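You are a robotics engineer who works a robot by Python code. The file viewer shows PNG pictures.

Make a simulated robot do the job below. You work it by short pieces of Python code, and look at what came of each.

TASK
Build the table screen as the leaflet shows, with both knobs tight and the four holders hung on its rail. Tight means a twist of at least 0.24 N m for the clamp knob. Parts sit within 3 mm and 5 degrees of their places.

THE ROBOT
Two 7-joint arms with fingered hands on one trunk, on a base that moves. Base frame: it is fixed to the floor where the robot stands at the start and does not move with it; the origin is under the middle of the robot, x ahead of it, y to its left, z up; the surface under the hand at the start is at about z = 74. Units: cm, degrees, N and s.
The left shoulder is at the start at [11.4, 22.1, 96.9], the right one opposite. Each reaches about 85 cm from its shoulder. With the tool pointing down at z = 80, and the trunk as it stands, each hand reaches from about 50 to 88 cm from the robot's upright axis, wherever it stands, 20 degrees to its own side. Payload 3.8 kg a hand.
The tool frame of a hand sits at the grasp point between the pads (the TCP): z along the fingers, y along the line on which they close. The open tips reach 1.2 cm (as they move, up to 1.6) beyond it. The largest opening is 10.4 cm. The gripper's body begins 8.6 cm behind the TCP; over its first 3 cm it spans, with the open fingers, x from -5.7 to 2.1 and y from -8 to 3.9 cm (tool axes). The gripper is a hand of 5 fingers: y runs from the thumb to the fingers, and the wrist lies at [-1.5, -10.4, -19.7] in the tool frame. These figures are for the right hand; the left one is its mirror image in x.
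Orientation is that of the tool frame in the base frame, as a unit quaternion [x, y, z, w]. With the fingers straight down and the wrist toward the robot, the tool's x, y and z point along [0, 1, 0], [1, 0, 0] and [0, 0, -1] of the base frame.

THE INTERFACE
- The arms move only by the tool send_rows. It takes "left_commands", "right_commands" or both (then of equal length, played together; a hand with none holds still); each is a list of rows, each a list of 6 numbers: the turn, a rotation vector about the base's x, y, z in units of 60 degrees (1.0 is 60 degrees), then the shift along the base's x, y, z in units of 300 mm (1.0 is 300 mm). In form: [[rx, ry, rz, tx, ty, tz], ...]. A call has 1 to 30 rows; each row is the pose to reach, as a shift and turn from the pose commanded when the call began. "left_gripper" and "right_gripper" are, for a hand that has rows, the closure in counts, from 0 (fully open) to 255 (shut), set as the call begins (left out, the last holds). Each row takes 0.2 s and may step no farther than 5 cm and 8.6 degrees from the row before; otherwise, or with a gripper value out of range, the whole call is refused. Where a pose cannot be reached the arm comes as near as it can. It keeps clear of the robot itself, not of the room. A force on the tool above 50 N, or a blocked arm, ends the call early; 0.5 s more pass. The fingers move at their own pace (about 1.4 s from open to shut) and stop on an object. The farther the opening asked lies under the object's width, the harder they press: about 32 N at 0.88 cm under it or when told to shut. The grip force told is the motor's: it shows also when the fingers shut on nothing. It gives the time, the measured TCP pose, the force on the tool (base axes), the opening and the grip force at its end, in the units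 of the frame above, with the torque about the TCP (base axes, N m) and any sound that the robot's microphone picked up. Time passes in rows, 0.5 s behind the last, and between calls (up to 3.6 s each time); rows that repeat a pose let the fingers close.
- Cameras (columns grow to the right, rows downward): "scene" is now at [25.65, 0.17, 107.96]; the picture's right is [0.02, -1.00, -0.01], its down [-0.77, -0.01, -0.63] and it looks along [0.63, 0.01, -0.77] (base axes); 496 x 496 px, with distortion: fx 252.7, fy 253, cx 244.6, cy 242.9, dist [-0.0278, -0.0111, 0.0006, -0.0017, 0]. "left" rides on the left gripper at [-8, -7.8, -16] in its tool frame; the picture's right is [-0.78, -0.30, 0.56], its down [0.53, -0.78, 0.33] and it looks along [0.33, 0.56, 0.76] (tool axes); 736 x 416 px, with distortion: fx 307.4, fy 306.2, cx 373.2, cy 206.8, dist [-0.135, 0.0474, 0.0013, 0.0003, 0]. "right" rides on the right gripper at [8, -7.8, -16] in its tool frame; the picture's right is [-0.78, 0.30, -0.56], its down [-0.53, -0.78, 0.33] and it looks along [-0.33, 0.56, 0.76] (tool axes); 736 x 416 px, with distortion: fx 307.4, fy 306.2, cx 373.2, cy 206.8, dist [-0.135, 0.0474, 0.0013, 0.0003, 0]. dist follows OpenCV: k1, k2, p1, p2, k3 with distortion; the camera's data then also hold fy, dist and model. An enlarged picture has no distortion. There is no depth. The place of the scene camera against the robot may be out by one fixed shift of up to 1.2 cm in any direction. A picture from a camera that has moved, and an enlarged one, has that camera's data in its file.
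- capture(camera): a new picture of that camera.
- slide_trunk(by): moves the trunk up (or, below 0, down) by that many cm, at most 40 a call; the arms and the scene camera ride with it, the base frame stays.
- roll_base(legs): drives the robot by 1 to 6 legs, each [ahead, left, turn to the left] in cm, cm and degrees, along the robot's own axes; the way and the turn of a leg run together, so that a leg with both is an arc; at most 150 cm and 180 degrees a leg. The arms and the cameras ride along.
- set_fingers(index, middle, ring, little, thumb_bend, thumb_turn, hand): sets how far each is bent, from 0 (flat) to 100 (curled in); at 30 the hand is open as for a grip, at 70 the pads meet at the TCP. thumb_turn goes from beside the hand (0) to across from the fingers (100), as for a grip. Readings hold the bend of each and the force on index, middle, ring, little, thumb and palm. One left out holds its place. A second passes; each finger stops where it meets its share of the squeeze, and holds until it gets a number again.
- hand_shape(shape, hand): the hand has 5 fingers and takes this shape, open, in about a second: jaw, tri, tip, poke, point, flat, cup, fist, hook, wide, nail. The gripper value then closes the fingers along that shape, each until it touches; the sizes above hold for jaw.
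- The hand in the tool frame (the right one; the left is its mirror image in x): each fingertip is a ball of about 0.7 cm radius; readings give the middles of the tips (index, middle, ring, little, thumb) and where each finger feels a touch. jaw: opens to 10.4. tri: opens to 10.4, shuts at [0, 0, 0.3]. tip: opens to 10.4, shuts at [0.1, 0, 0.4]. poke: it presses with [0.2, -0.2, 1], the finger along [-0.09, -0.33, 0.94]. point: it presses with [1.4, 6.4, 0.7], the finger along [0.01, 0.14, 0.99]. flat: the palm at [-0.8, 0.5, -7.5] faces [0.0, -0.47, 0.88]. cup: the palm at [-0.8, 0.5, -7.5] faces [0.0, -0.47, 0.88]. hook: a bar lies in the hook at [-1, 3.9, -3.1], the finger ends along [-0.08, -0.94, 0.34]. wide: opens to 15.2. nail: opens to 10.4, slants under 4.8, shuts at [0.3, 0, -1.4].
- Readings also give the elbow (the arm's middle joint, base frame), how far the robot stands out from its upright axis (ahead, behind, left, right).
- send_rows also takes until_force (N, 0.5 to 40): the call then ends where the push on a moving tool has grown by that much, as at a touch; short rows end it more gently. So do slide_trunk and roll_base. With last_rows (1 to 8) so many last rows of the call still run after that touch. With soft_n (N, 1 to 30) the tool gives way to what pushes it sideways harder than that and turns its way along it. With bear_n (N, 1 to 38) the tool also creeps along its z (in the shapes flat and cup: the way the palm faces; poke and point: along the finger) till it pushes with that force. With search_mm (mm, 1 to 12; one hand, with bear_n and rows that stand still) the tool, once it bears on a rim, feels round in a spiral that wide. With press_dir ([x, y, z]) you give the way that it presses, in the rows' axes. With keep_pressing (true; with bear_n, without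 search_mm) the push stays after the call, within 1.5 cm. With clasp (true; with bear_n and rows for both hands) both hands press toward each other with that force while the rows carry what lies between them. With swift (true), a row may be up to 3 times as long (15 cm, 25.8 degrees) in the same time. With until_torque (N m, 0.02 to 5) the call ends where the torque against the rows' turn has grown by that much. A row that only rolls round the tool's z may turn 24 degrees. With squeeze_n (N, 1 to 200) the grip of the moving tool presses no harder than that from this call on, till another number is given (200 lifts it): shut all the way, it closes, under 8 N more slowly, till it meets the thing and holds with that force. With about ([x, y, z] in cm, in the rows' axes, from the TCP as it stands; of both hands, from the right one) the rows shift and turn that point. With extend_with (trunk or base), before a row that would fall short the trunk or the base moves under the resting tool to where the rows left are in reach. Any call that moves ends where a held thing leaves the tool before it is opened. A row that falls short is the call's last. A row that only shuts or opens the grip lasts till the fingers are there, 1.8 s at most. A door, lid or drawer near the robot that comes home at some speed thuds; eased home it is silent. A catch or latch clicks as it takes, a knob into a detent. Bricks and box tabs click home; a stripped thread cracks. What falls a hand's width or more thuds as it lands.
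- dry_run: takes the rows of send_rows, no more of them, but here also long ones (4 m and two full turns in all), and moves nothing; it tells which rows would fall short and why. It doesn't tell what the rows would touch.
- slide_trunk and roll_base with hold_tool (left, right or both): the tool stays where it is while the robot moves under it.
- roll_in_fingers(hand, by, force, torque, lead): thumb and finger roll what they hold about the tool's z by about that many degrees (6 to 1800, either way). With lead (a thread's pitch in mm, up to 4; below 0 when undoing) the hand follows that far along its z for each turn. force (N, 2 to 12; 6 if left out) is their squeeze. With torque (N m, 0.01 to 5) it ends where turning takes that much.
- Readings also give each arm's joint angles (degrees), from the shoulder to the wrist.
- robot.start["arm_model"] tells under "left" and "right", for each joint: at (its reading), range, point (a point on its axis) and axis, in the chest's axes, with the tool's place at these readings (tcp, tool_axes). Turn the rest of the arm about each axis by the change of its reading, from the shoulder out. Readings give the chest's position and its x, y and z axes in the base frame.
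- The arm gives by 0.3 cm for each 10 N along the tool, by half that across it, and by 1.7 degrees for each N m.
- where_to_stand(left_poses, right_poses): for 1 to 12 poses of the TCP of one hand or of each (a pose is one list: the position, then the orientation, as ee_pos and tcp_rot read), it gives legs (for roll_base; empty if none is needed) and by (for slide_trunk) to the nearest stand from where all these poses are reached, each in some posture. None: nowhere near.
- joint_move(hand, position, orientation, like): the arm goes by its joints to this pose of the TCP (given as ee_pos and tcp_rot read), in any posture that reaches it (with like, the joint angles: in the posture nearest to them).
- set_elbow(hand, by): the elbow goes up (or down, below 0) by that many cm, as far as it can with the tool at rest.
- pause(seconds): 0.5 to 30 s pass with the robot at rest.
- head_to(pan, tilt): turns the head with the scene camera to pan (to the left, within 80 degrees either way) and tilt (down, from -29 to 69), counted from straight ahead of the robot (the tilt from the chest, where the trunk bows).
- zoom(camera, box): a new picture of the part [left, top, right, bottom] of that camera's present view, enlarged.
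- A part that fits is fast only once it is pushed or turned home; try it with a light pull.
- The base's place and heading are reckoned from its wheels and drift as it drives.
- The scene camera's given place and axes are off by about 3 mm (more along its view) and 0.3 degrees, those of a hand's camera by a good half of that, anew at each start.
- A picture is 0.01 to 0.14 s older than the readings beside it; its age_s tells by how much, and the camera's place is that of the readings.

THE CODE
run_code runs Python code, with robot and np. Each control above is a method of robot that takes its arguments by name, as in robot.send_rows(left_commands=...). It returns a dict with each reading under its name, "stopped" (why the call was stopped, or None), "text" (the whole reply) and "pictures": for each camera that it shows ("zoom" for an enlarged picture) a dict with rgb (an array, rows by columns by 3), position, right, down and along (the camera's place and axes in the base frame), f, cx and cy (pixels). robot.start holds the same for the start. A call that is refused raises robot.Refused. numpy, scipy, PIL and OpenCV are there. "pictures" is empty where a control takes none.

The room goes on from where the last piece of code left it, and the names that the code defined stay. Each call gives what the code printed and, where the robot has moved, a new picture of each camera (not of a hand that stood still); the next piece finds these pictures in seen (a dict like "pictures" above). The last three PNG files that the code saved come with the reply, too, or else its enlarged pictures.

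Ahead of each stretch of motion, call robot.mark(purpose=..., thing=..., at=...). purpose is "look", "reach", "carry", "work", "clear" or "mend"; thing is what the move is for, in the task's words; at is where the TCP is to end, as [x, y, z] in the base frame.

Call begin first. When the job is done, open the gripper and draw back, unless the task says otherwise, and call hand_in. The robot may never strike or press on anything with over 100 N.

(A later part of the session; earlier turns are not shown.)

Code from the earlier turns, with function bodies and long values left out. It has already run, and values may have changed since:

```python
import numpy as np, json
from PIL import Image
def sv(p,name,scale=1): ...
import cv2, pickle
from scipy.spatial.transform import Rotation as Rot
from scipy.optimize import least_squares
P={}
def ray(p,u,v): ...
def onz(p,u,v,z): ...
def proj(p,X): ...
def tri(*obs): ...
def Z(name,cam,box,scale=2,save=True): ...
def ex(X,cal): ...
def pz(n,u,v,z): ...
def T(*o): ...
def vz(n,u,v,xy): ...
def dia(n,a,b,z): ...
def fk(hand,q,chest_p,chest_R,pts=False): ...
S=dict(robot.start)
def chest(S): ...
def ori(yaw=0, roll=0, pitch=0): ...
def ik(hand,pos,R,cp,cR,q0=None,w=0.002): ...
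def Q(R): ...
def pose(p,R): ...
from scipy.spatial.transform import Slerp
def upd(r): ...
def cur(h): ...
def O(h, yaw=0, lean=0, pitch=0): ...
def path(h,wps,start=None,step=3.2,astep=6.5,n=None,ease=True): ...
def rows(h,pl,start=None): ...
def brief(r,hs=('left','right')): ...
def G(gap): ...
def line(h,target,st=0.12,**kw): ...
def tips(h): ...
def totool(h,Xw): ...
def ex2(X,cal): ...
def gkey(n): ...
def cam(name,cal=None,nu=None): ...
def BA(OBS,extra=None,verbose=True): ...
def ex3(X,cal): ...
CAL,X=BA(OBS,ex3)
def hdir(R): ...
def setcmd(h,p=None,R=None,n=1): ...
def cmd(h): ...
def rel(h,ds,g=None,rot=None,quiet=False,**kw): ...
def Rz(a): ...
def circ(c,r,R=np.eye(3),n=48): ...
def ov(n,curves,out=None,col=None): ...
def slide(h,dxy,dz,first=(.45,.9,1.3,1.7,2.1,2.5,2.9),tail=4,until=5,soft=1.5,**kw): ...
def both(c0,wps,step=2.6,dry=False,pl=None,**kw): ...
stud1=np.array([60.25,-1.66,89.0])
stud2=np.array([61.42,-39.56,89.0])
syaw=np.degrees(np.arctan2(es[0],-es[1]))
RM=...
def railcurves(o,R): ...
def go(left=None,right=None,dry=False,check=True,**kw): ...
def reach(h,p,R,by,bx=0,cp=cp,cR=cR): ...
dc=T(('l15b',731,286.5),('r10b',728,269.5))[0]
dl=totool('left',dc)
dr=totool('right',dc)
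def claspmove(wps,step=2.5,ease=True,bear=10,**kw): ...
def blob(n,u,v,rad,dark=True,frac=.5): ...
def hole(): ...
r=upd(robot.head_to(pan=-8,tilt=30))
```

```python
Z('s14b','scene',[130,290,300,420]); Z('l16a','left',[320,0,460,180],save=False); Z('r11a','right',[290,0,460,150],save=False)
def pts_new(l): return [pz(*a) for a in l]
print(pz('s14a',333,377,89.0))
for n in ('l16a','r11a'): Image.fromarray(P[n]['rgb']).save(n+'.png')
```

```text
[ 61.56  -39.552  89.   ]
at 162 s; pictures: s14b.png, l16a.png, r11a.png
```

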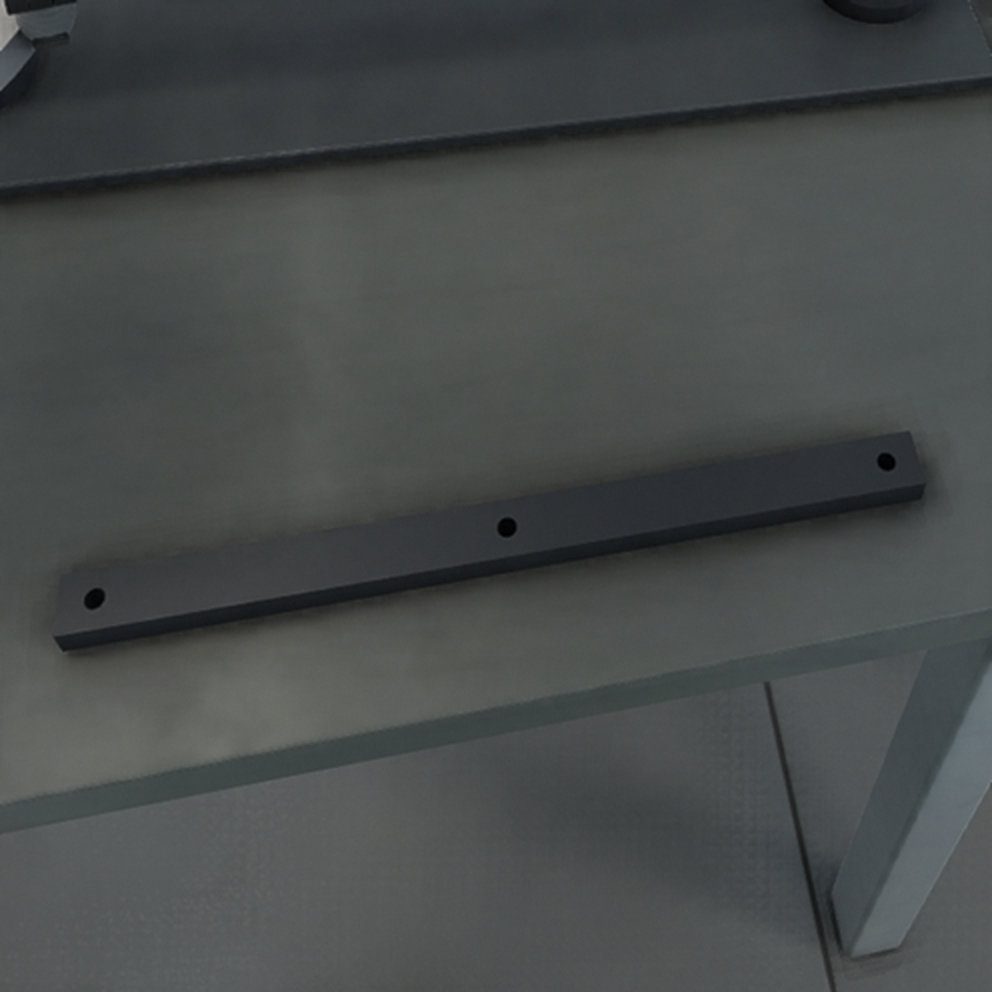

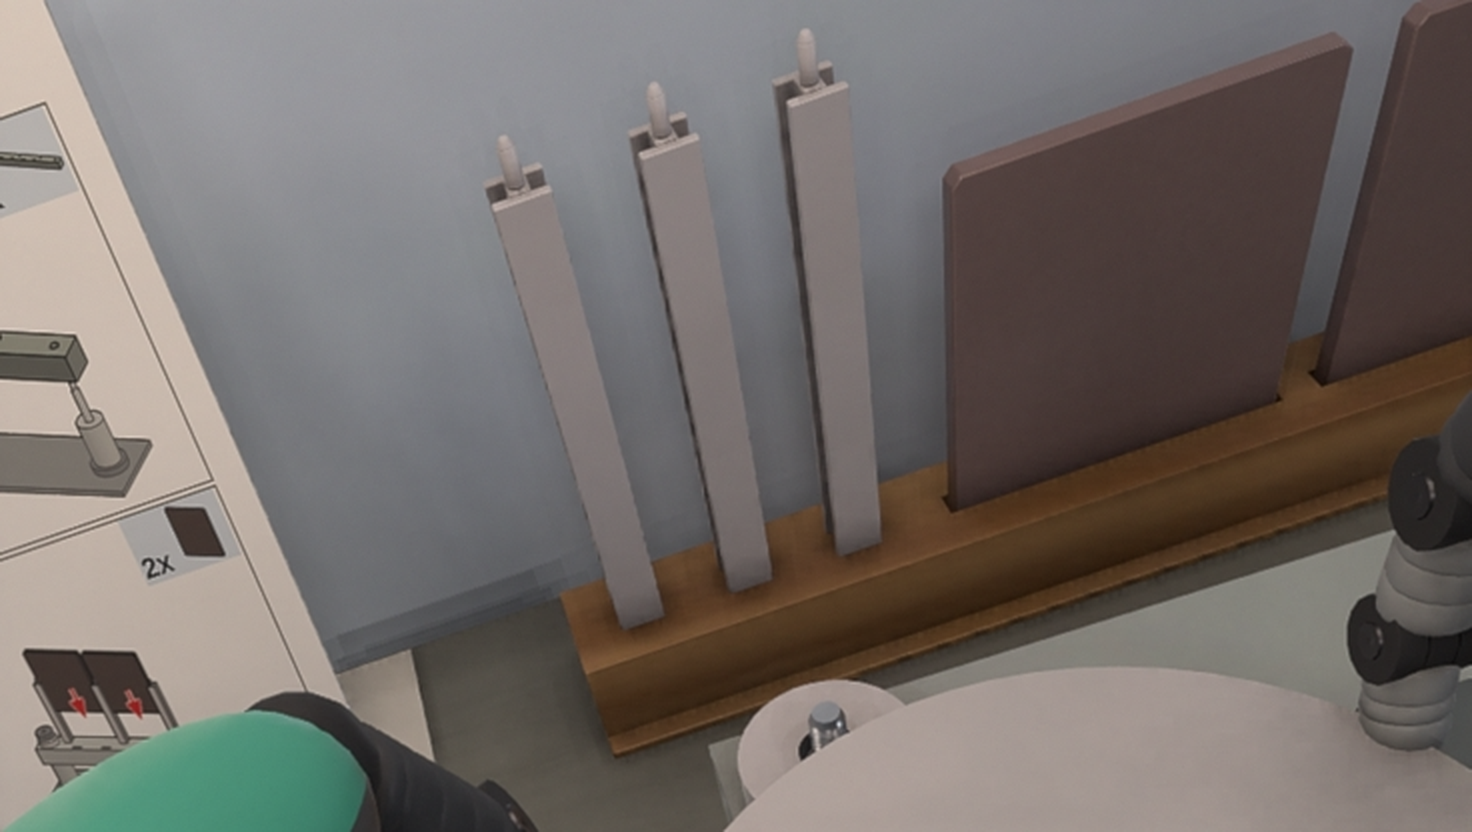

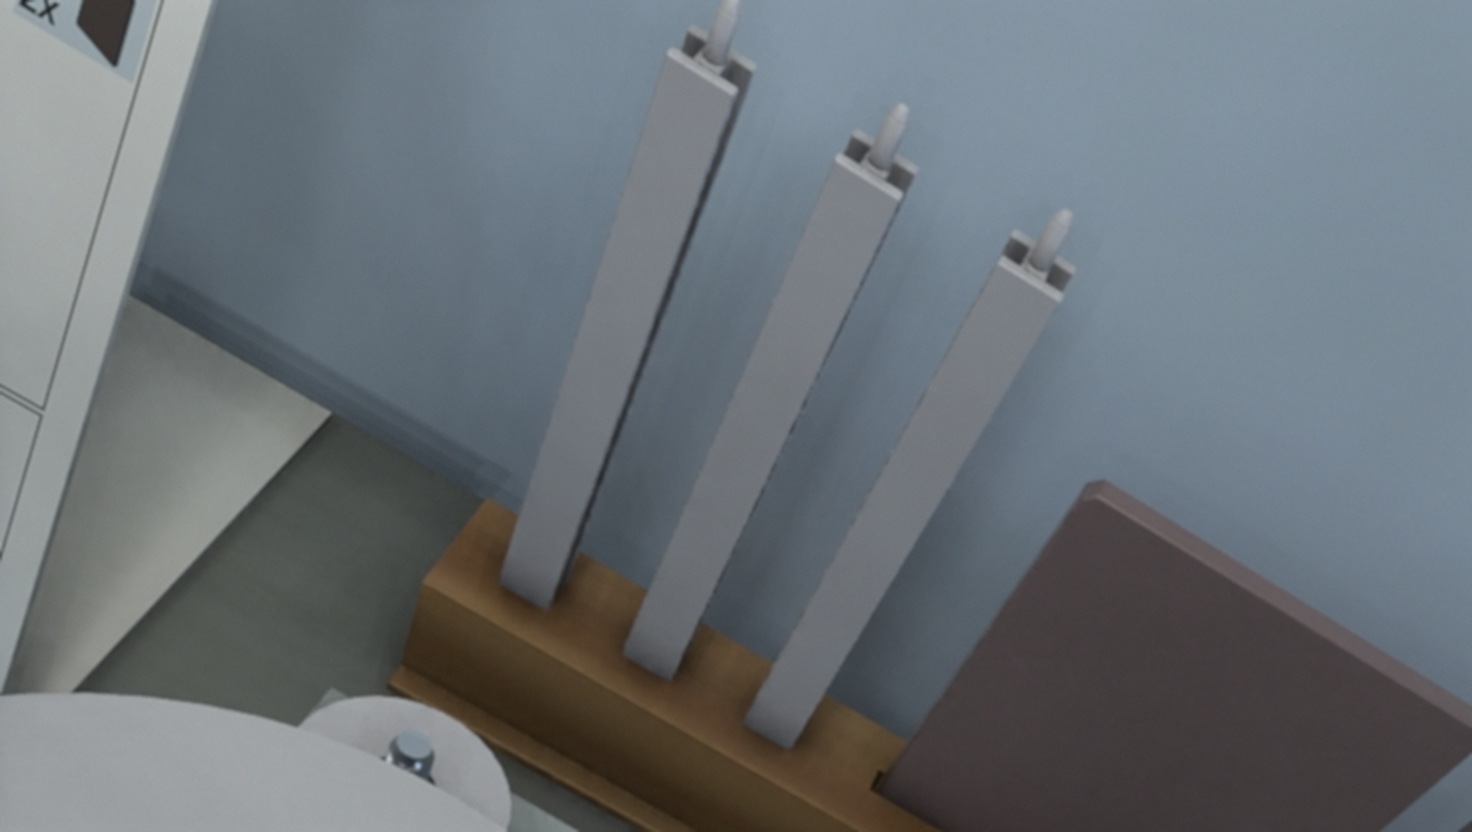

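```python
old=[X['bar1'],X['bar2'],X['bar3'],stud2,stud1,stud1,X['post2'],X['post3'],X['post2'],X['post3']]
new=[pz('s14b',94.5,598.5,75.3),pz('s14b',507,527,75.3),pz('s14b',886,462,75.3),pz('s14a',333,377,89.0),pz('l16a',825,712,89.0),pz('r11a',412,746,89.0),pz('l16a',655,85,94.07),pz('l16a',805,32,94.07),pz('r11a',902,107,94.07),pz('r11a',1067,213,94.07)]
for a,b in zip(old,new): print(a,b-a)
s2=pz('s14a',333,377,89.0)
c=hole()
d=s2+[0,0,2.6]-c; print(d)
r=claspmove([((d[0]*.45,d[1]*.55,1.0),-3),((d[0],d[1]*.97,.4),-5),(d,-5)],step=3,bear=9)
c=hole()
Z('s15a','scene',[240,170,340,270])
```

```text
[ 38.62  -10.05   75.305] [-0.098 -0.346 -0.005]
[ 39.319 -22.492  75.299] [ 0.041 -0.349  0.001]
[ 40.013 -34.945  75.302] [ 0.16  -0.332 -0.002]
[ 61.42 -39.56  89.  ] [0.14  0.008 0.   ]
[60.25 -1.66 89.  ] [-0.216 -0.124  0.   ]
[60.25 -1.66 89.  ] [-0.191 -0.04   0.   ]
[77.2   -2.264 94.072] [-0.292 -0.006 -0.002]
[77.428 -6.242 94.076] [-0.24   0.057 -0.006]
[77.2   -2.264 94.072] [ 0.079  0.104 -0.002]
[77.428 -6.242 94.076] [ 0.126  0.072 -0.006]
hole [49.562 -3.832 91.985] [0.02, 0.02] rel. tips z 0.3121785672865798
[ 11.998 -35.72   -0.385]
t 165.8 stopped: None
  left [61.82, -35.11, 91.71] F [-0.8, 0.3, -0.3] M [-0.02, 0.0, 0.02] gap 6.0 gf 0.1 ff [0.0, 0.0, 0.1, 0.1, 0.0, 0.0]
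  right [62.08, -43.95, 91.78] F [0.0, -0.2, 0.2] M [-0.01, 0.01, -0.01] gap 5.87 gf 0.2 ff [0.1, 0.0, 0.0, 0.0, 0.0, 0.0]
   > left joints allow a turn about the tool's z of: [100.0, -70.0]
   > right joints allow a turn about the tool's z of: [140.0, -110.0]
hole [ 62.379 -40.006  89.722] [0.03, 0.03] rel. tips z -1.7065869304566235
at 166 s; pictures: scene, right, left, s15a.png
```

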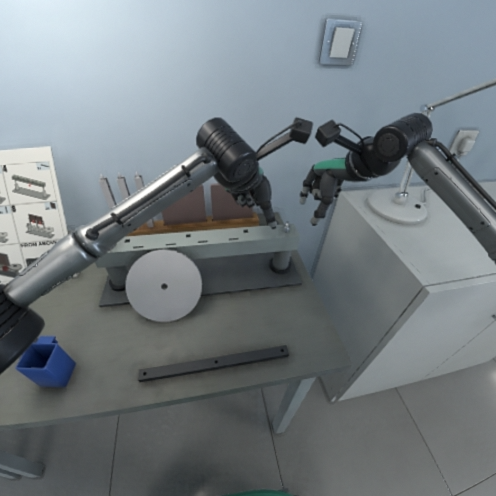

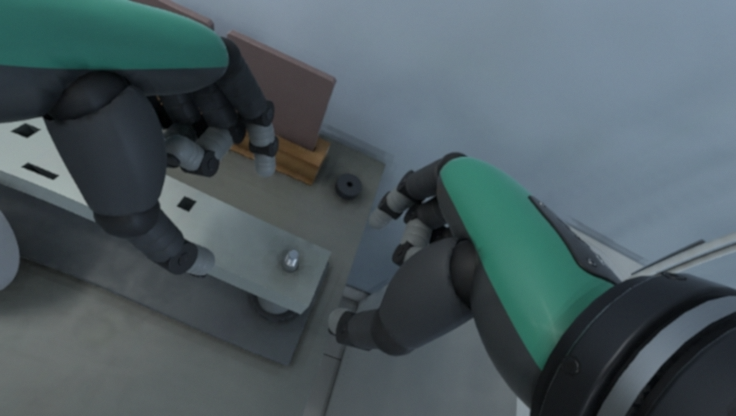

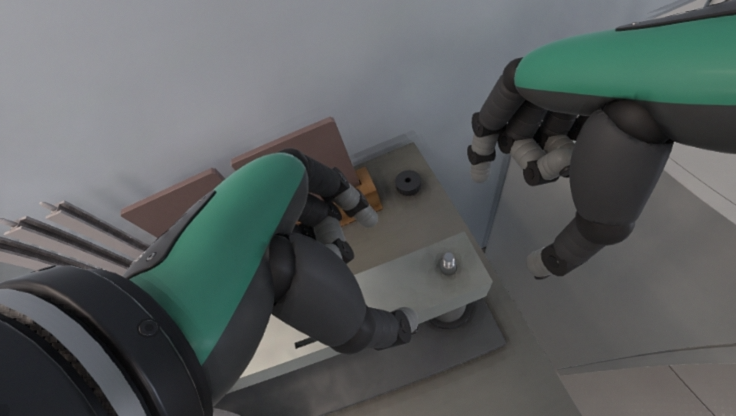

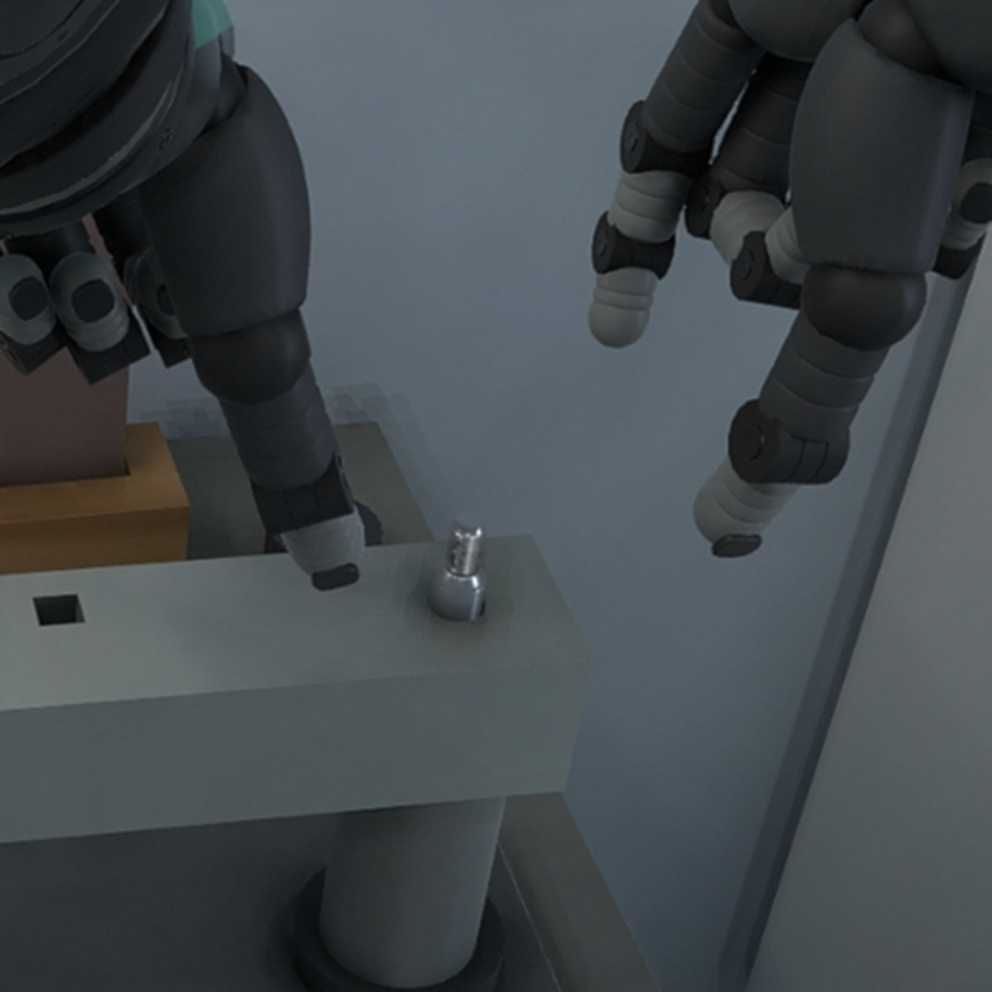

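```python
print(r['text'])
Z('s15b','scene',[90,215,240,365]); Z('r12a','right',[0,150,160,330])
```

```text
time_s: 165.8
left_ee_pos: [61.82, -35.11, 91.71]
left_tcp_rot: [0.682, 0.702, -0.146, 0.148]
left_wrist_force: [-0.8, 0.3, -0.3]
left_moment: [-0.02, 0.0, 0.02]
left_finger_gap: 6.0
left_gripper_force: 0.1
left_shape: tip
left_bend: [47.0, 93.0, 95.0, 96.0, 47.0, 100.0]
left_finger forces: [0.0, 0.0, 0.1, 0.1, 0.0, 0.0]
left_fingertips: [[-0.01, 3.66, 0.39], [0.91, -0.35, -4.74], [2.49, -0.7, -5.47], [3.7, -0.77, -6.26], [0.0, -3.84, 0.29]]
left_joint angles: [78.8, 5.2, -60.3, 79.9, 36.5, -74.7, 70.8]
left_elbow: [34.03, 0.22, 99.23]
right_ee_pos: [62.08, -43.95, 91.78]
right_tcp_rot: [0.691, 0.712, 0.086, -0.088]
right_wrist_force: [0.0, -0.2, 0.2]
right_moment: [-0.01, 0.01, -0.01]
right_finger_gap: 5.87
right_gripper_force: 0.2
right_shape: tip
right_bend: [47.0, 93.0, 95.0, 96.0, 48.0, 100.0]
right_finger forces: [0.1, 0.0, 0.0, 0.0, 0.0, 0.0]
right_fingertips: [[0.01, 3.74, 0.37], [-0.94, -0.44, -4.71], [-2.46, -0.67, -5.61], [-3.58, -0.79, -6.19], [0.0, -3.76, 0.3]]
right_joint angles: [61.0, 48.0, -33.3, 99.1, 56.9, -77.1, 35.1]
right_elbow: [24.83, -64.62, 97.63]
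left joints allow a turn about the tool's z of: [100.0, -70.0]
right joints allow a turn about the tool's z of: [140.0, -110.0]
trunk travel left (down, up): [-17.6, 28.0]
robot x, y, heading: [0.34, -22.66, 1.0]
stands out: [67.1, 32.2, 32.9, 50.7]
chest position: [3.08, -22.44, 110.01]
chest axes: [[0.9786, 0.0176, -0.205], [-0.018, 0.9998, 0.0002], [0.205, 0.0035, 0.9788]]
head pan, tilt: [-8.0, 30.0]
at 166 s; pictures: s15b.png, r12a.png
```

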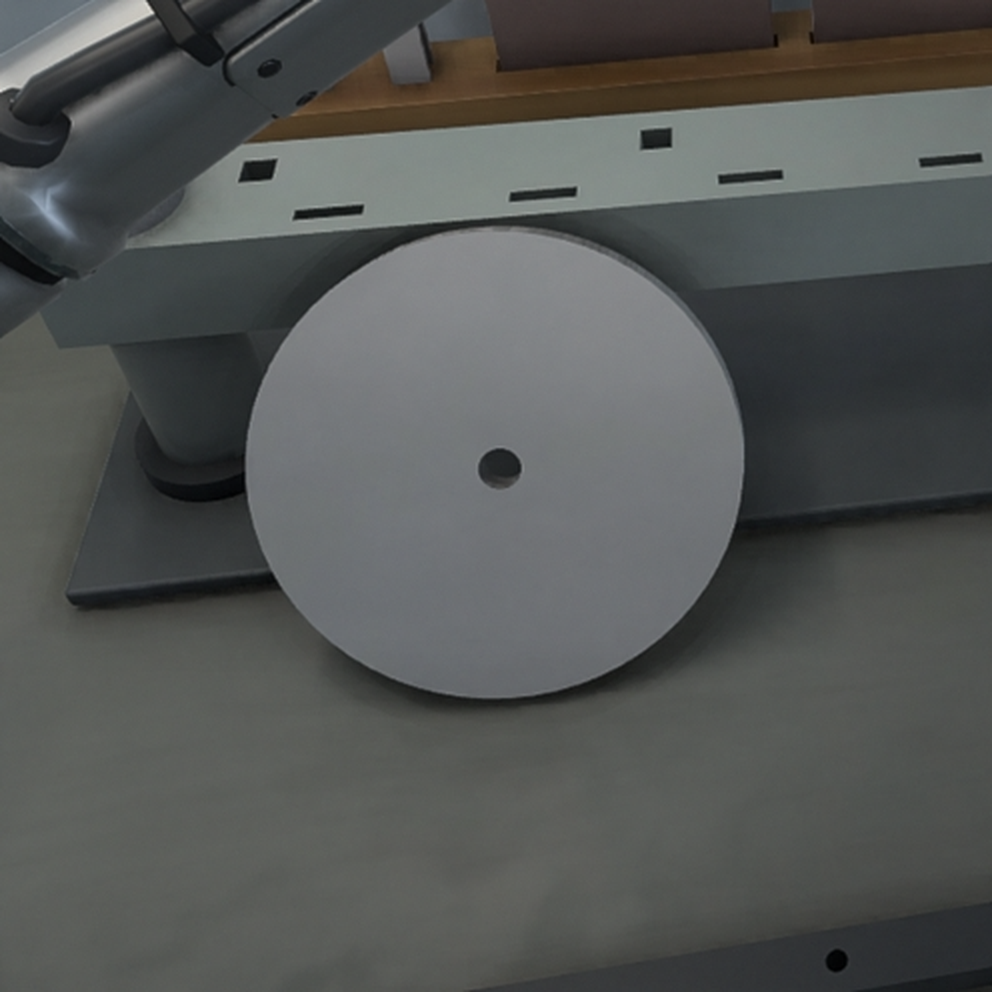

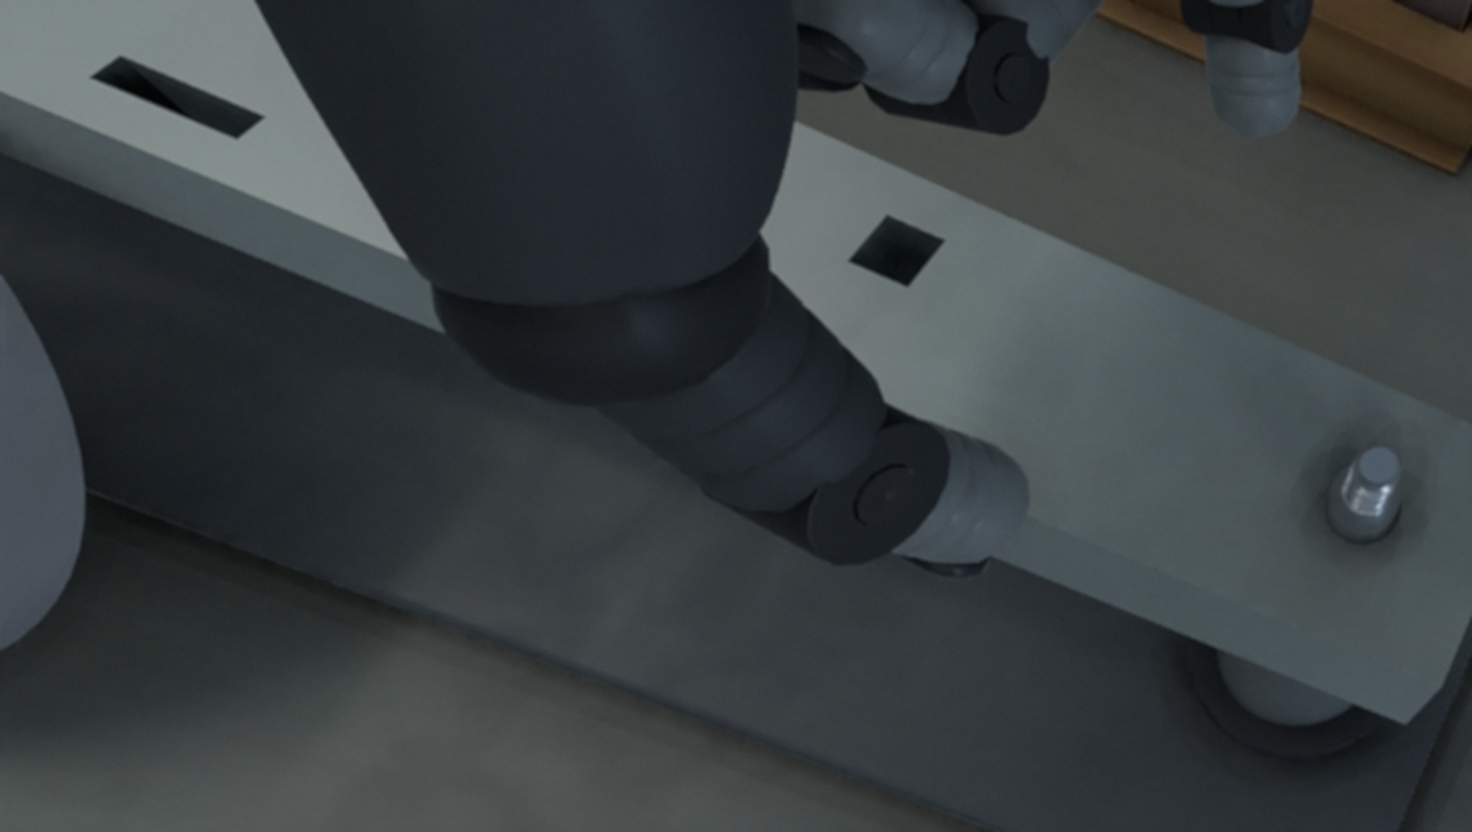

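```python
zt=86.66
for k,uv in dict(railSq1=(257.5,170),railSq2=(656,138.5),slot1=(328.5,212),slot2=(543.5,193.5),slot3=(751,176.5),slot4=(951,160)).items():
    print(k,pz('s15b',*uv,zt), stud1+Rz(syaw)@RM[k])
print('stud2',pz('s15a',467,526,89.0),pz('r12a',1379,465,89.0),T(('s15a',467,526),('r12a',1379,465)),'sq3',T(('s15a',58,610),('r12a',897,250)))
def fitdisc(obs,x0,extra=None,hole=[]):
    def res(x):
        c=x[:3]; n=Rot.from_rotvec([x[3],x[4],0]).apply([0,0,1]); r=[]
        for nm,pts in obs:
            cc=cam(nm)
            for u,v in pts:
                o,d=ray(cc,u,v); Xp=o+d*((c-o)@n)/(d@n); r.append((np.linalg.norm(Xp-c)-7.475)/.04)
        for nm,u,v in hole: r+=list((proj(cam(nm),c)[0]-[u,v])/1.5)
        if extra: r+=list(extra(c,n))
        return np.array(r)
    s=least_squares(res,x0,loss='soft_l1'); n=Rot.from_rotvec([s.x[3],s.x[4],0]).apply([0,0,1])
    return s.x[:3],n,s.fun
rimp=[(246,470),(255,395),(290,325),(350,268),(420,238),(497,230),(560,238),(630,268),(690,322),(728,390),(744,460),(735,530),(700,600),(640,660),(570,690),(490,698),(410,685),(340,648),(285,592),(255,530)]
def low(c,n): return c[2]-1.2*n[2]-7.475*np.sqrt(1-n[2]**2)
c,n,f=fitdisc([('s15b',rimp),('r12a',[(0,275),(45,350),(75,425),(85,510),(72,580),(40,625),(0,650)])],[52,-12,80,0,-.8],extra=lambda c,n:[(low(c,n)-74.1)/.05],hole=[('s15b',500,468)])
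print(c,n,np.degrees(np.arccos(n[2])),f.round(1))
up=np.array([0,0,1.])-n*n[2]; up/=np.linalg.norm(up); print('top back edge',c-1.2*n+7.475*up)
DC,DN,DU=c,n,up
```

```text
railSq1 [61.201 -5.68  86.66 ] [61.273 -5.624 89.   ]
railSq2 [ 61.723 -18.168  86.66 ] [ 61.668 -18.088  89.   ]
slot1 [58.991 -8.284 86.66 ] [59.051 -8.18  89.   ]
slot2 [ 59.296 -14.784  86.66 ] [ 59.259 -14.644  89.   ]
slot3 [ 59.56 -21.28  86.66] [ 59.458 -21.133  89.   ]
slot4 [ 59.828 -27.751  86.66 ] [ 59.663 -27.624  89.   ]
stud2 [ 61.557 -39.535  89.   ] [ 61.666 -39.807  89.   ] (array([ 61.804, -39.718,  88.756]), [0.09, 0.09]) sq3 (array([ 62.32 , -30.716,  86.516]), [0.09, 0.09])
[ 53.591 -13.126  80.281] [-0.799 -0.141  0.585] 54.219026274234835 [  1.3   4.9   7.7   8.6   5.9   1.5  -0.4  -2.9  -5.1  -4.9  -0.6   2.3
   4.5   7.1   4.1  -0.2  -1.3  -2.4  -1.4   0.1  -0.2  -0.4   0.2   1.2
   4.    4.5   2.5   3.5  -0.4 -11.7]
top back edge [ 58.853 -12.196  85.644]
at 166 s; pictures: none, as the robot has not moved
```

```python
from scipy.ndimage import map_coordinates, gaussian_filter
def radial_edges(nm,c,r0,r1,angs):
    g=gaussian_filter(np.asarray(P[nm]['rgb']).astype(float).mean(2),1); out=[]
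    for a in angs:
        t=np.arange(r0,r1,.5); u=c[0]+t*np.cos(np.radians(a)); v=c[1]+t*np.sin(np.radians(a))
        pr=map_coordinates(g,[v,u],order=1); dd=-np.gradient(pr); i=np.argmax(dd); out.append((u[i],v[i]))
    return out
rimp=radial_edges('s15b',(497,465),215,270,range(0,360,12))
print(np.round(rimp).astype(int).tolist())
for x0 in ([52,-12,80,0,-.8],[52,-12,80,0,-.5],[52,-12,80,.2,-.9]):
    c,n,f=fitdisc([('s15b',rimp)],x0,hole=[('s15b',500,468)])
    up=np.array([0,0,1.])-n*n[2]; up/=np.linalg.norm(up)
    print(c,n,np.degrees(np.arccos(n[2])),np.abs(f).mean().round(2),low(c,n),c-1.2*n+7.475*up)
def frame(n):
    up=np.array([0,0,1.])-n*n[2]; up/=np.linalg.norm(up); return np.array([up,np.cross(n,up),n]).T
F=frame(n)
for nm in ('s15b','r12a'): ov(nm,[circ(c,7.475,F),circ(c-1.2*n,7.475,F),circ(c,.65,F)])
```

```text
[[744, 465], [737, 516], [719, 564], [691, 606], [656, 641], [614, 669], [569, 687], [521, 696], [473, 698], [424, 689], [378, 672], [335, 645], [298, 610], [270, 566], [251, 517], [244, 465], [251, 413], [270, 364], [298, 321], [335, 285], [377, 258], [423, 238], [472, 227], [525, 199], [570, 242], [619, 254], [662, 282], [693, 323], [725, 364], [739, 414]]
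[ 53.651 -13.408  81.058] [-0.413 -0.335  0.847] 32.14619849273395 2.1 76.06421355486589 [59.064 -9.021 84.019]
[ 53.651 -13.408  81.058] [-0.413 -0.335  0.847] 32.14620269753506 2.1 76.06421262515877 [59.064 -9.021 84.019]
[ 53.195 -13.141  80.878] [-0.805 -0.049  0.592] 53.73272853368389 1.38 74.14081220633246 [ 58.574 -12.814  86.194]
at 166 s; pictures: s15b_o.png, r12a_o.png
```

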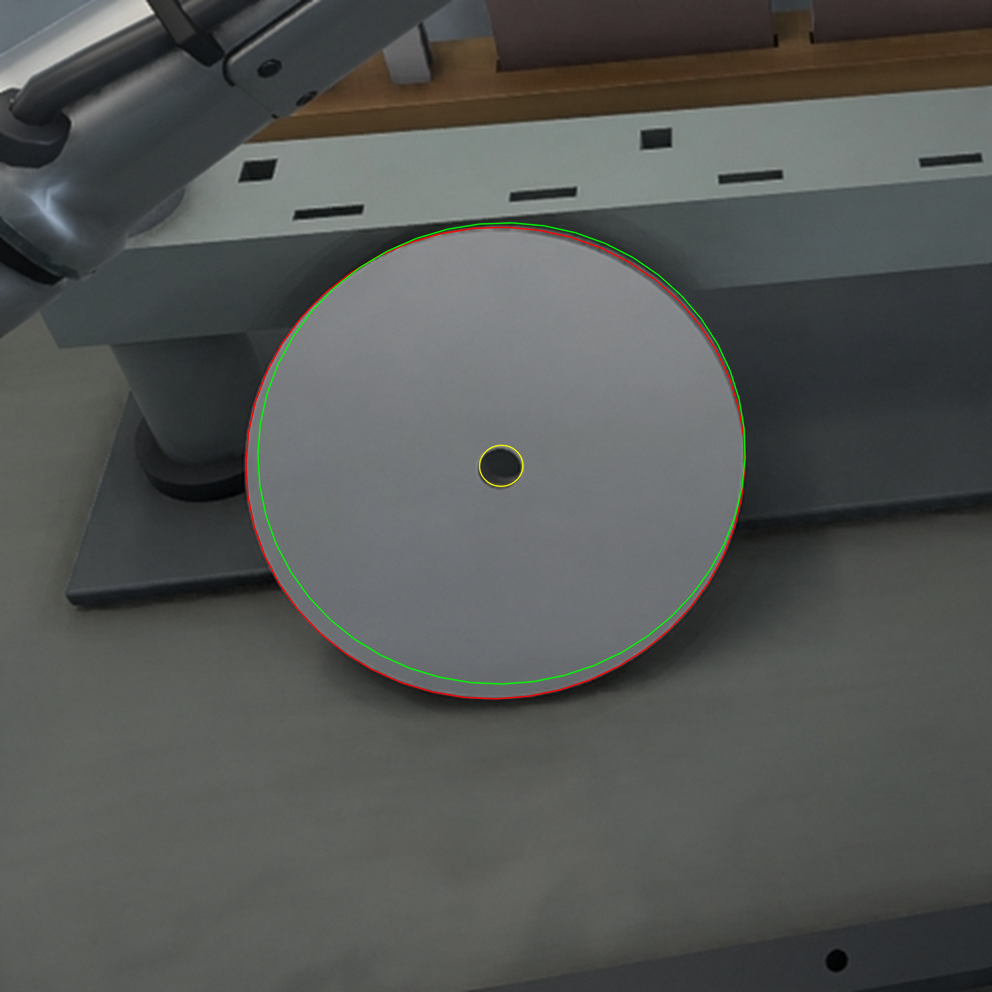

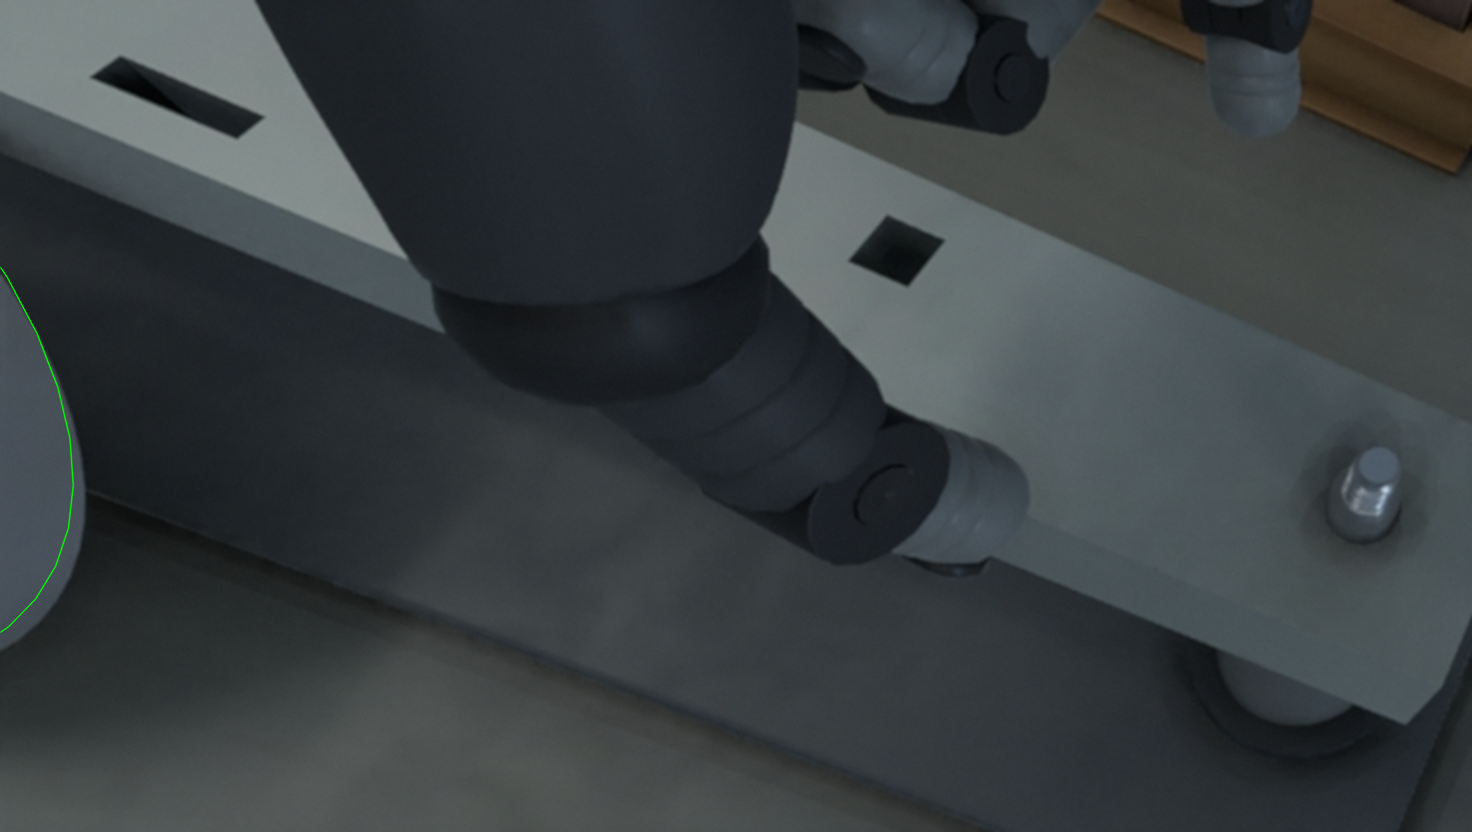

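```python
DC,DN=c.copy(),n.copy(); DU=frame(DN)[:,0]; DT=np.cross(DN,DU); DT*=-np.sign(DT[1]); DM=DC-.6*DN
def handsph(h,gap,shape='tri'):
    g=gap/2+.8
    L=[((0,-4.4,-9),1.7),((0,-4.0-g*.15,-6.3),1.5),((0,-3.4-g*.35,-4),1.1),((0,-1.9-g*.75,-1.4),.95),((0,-g,.3),.75),
       ((.9,2,-7.7),1.3),((.7,1.9+g*.55,-3.8),1.0),((.6,.9+g*.85,-1.5),.9),((.8 if shape=='tri' else 0,g,.35),.7),
       ((-1,2.3,-8),1.4),((-2.8,1.9,-8.2),1.4),((-4.5,1.0,-8.6),1.3),((-2.6,2.7,-4),1.0),((-4,1.9,-5),.9),((-2.6,.2,-3.7),.9),((-3.8,.2,-4.8),.8),
       ((.4,-1.5,-10),1.9),((-3.8,-1.5,-10),1.9),((0,-4.5,-12),2.2),((-3.3,-4.5,-12),2.3),((-1.5,-7.3,-14.3),4),((-1.5,-10.4,-19.7),4.5),((8.7,-9,-17.5),3)]
    L+= [((-1,1.9+g*.55,-3.8),1.0),((-.9,.9+g*.85,-1.5),.9),((-.85,g,.35),.7)] if shape=='tri' else [((-.9,3,-3.3),1),((-.9,.3,-3.2),.9)]
    C=np.array([a for a,_ in L],float); 
    if h=='left': C[:,0]*=-1
    return C,np.array([b for _,b in L])
def box(c,size,yaw=0): return (np.array(c,float),np.array(size,float)/2,Rz(yaw))
WORLD={'table':box([59,0,70.1],[52,95,8],3),'rail':box([60.85,-20.7,84.68],[4.6,42.9,3.97],2.3),'plate':box([60.85,-20.7,74.65],[11.8,45.3,1.1],2.3),
 'sp1':box([60.05,-1.75,82],[4.2,4.2,14]),'sp2':box([61.6,-39.6,79],[4.4,4.4,8]),'stud2':box([61.6,-39.6,87.5],[1.2,1.2,3]),'cab':box([68,-85,60],[44,41,44.4]),'blue':box([40.8,5.5,77.8],[6,5,7.4])}
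def clear(h,pl,gap,shape='tri',world=None):
    C,rad=handsph(h,gap,shape); out={}
    for p,R in pl:
        W=p+C@R.T
        for k,(bc,bs,bR) in (world or WORLD).items():
            q=np.abs((W-bc)@bR)-bs; d=np.linalg.norm(np.maximum(q,0),axis=1)+np.minimum(q.max(1),0)-rad
            i=d.argmin()
            if k not in out or d[i]<out[k][0]: out[k]=(round(float(d[i]),1),int(i))
    return {k:v for k,v in out.items() if v[0]<4}
RG=np.array([np.cross(-DN,-DT),-DN,-DT]).T
pg=DM+5.0*DT+.5*DU
print(RG,pg)
Rmid=Rot.from_matrix([cmd('right')[1],RG]); Rmid=Slerp([0,1],Rmid)
RW=[((55,-40,95),Rmid(.25).as_matrix()),((51,-31,89),Rmid(.75).as_matrix()),(pg+6.5*DT+.8*DN,RG),(pg+4.2*DT,RG)]
pl=go(right=RW+[(pg,RG)],dry=True)['right']; print(clear('right',pl,3.2)); print(clear('right',[(pg,RG)],3.2))
for yaw in (0,-20,-40):
    RF=Rz(yaw)@np.array([[1,0,0],[0,0,-1],[0,1,0.]]).T
    pf=np.array([61.6,-39.6,87.3])-5*RF[:,2]
    q,e1,e2=ik('right',pf,RF,*chest(S),q0=[40,50,-40,90,0,-20,0]); print(yaw,q.round(),e1.round(1),clear('right',[(pf,RF)],1.0))
    go(right=RW+[(pg,RG),(pg+[-3,-1,5],RG),(pg+[-2,-8,13],Slerp([0,1],Rot.from_matrix([RG,RF]))(.6).as_matrix()),(pf+[0,0,5],RF),(pf,RF)],dry=True)
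```

```text
[[ 0.59   0.805 -0.061]
 [ 0.036  0.049  0.998]
 [ 0.806 -0.592 -0.   ]] [ 54.277 -18.085  80.926]
17 ['every row is in reach']
{'table': (1.3, 11), 'rail': (1.5, 6), 'plate': (0.9, 13), 'sp2': (3.4, 5), 'stud2': (3.5, 8)}
{'table': (1.3, 11), 'rail': (1.6, 5), 'plate': (1.0, 13)}
0 [ 77.  49. -66.  56. -53.  83. -91.] 0.0 {'rail': (1.4, 25), 'sp2': (3.2, 8), 'stud2': (3.4, 4)}
32 ['every row is in reach']
-20 [ 62.  65. -56.  87. -57.  57. -69.] 0.0 {'rail': (0.8, 25), 'sp2': (2.8, 25), 'stud2': (3.2, 4)}
32 ['every row is in reach']
-40 [ 53.  76. -55. 109. -77.  33. -35.] 0.0 {'rail': (0.8, 8), 'sp2': (2.7, 25), 'stud2': (3.1, 4)}
33 ['every row is in reach']
at 166 s; pictures: scene
```

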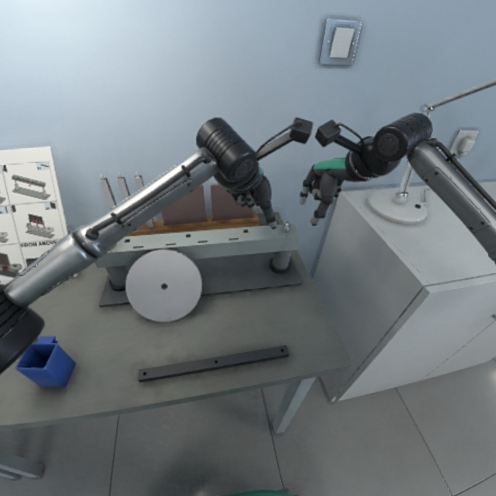

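```python
robot.mark(purpose='mend',thing='large disc',at=[float(v) for v in pg])
r=upd(robot.hand_shape(shape='tri',hand='right')); print(r['right_fingertips'])
LW=[((56,-20,96),O('left',0,18)),((48,8,93),O('left',0,4))]
r=go(left=LW,right=RW,rg=G(3.4),lg=G(5.2),step=2.8,astep=6)
print(r['right_fingertips'])
Z('s16a','scene',[110,215,290,395],save=False); Z('r13a','right',[200,120,460,380],save=False)
F=frame(DN)
for nm in ('s16a','r13a'): ov(nm,[circ(DC,7.475,F),circ(DC-1.2*DN,7.475,F),circ(DC,.65,F)])
```

```text
[[0.81, 5.59, 0.43], [-0.93, 5.56, 0.46], [-2.46, -0.67, -5.61], [-3.58, -0.79, -6.19], [-0.01, -5.82, 0.18]]
t 171.1 stopped: None
  left [47.76, 8.02, 93.22] F [-0.1, -0.3, 0.4] M [0.02, -0.03, -0.03] gap 5.23 gf 0.1 ff [0.0, 0.1, 0.1, 0.1, 0.1, 0.1]
  right [54.48, -22.27, 81.12] F [0.5, -1.4, 0.7] M [0.02, 0.02, 0.01] gap 3.25 gf 0.0 ff [0.0, 0.1, 0.0, 0.0, 0.0, 0.0]
   > left joints allow a turn about the tool's z of: [200.0, -140.0]
   > right joints allow a turn about the tool's z of: [120.0, -120.0]
  err left [-0.24  0.02  0.22] 0.34 q [51.6, 87.1, -32.5, 127.7, 71.4, -66.0, 43.0]
  err right [-0.052  0.007  0.194] 0.29 q [24.7, 25.4, -23.8, 97.7, 78.0, -46.5, 66.7]
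[[0.94, 2.44, 0.51], [-0.88, 2.44, 0.23], [-2.53, -0.71, -5.47], [-3.64, -0.8, -6.11], [-0.02, -2.5, 0.3]]
at 171 s; pictures: scene, right, left, s16a_o.png, r13a_o.png
```

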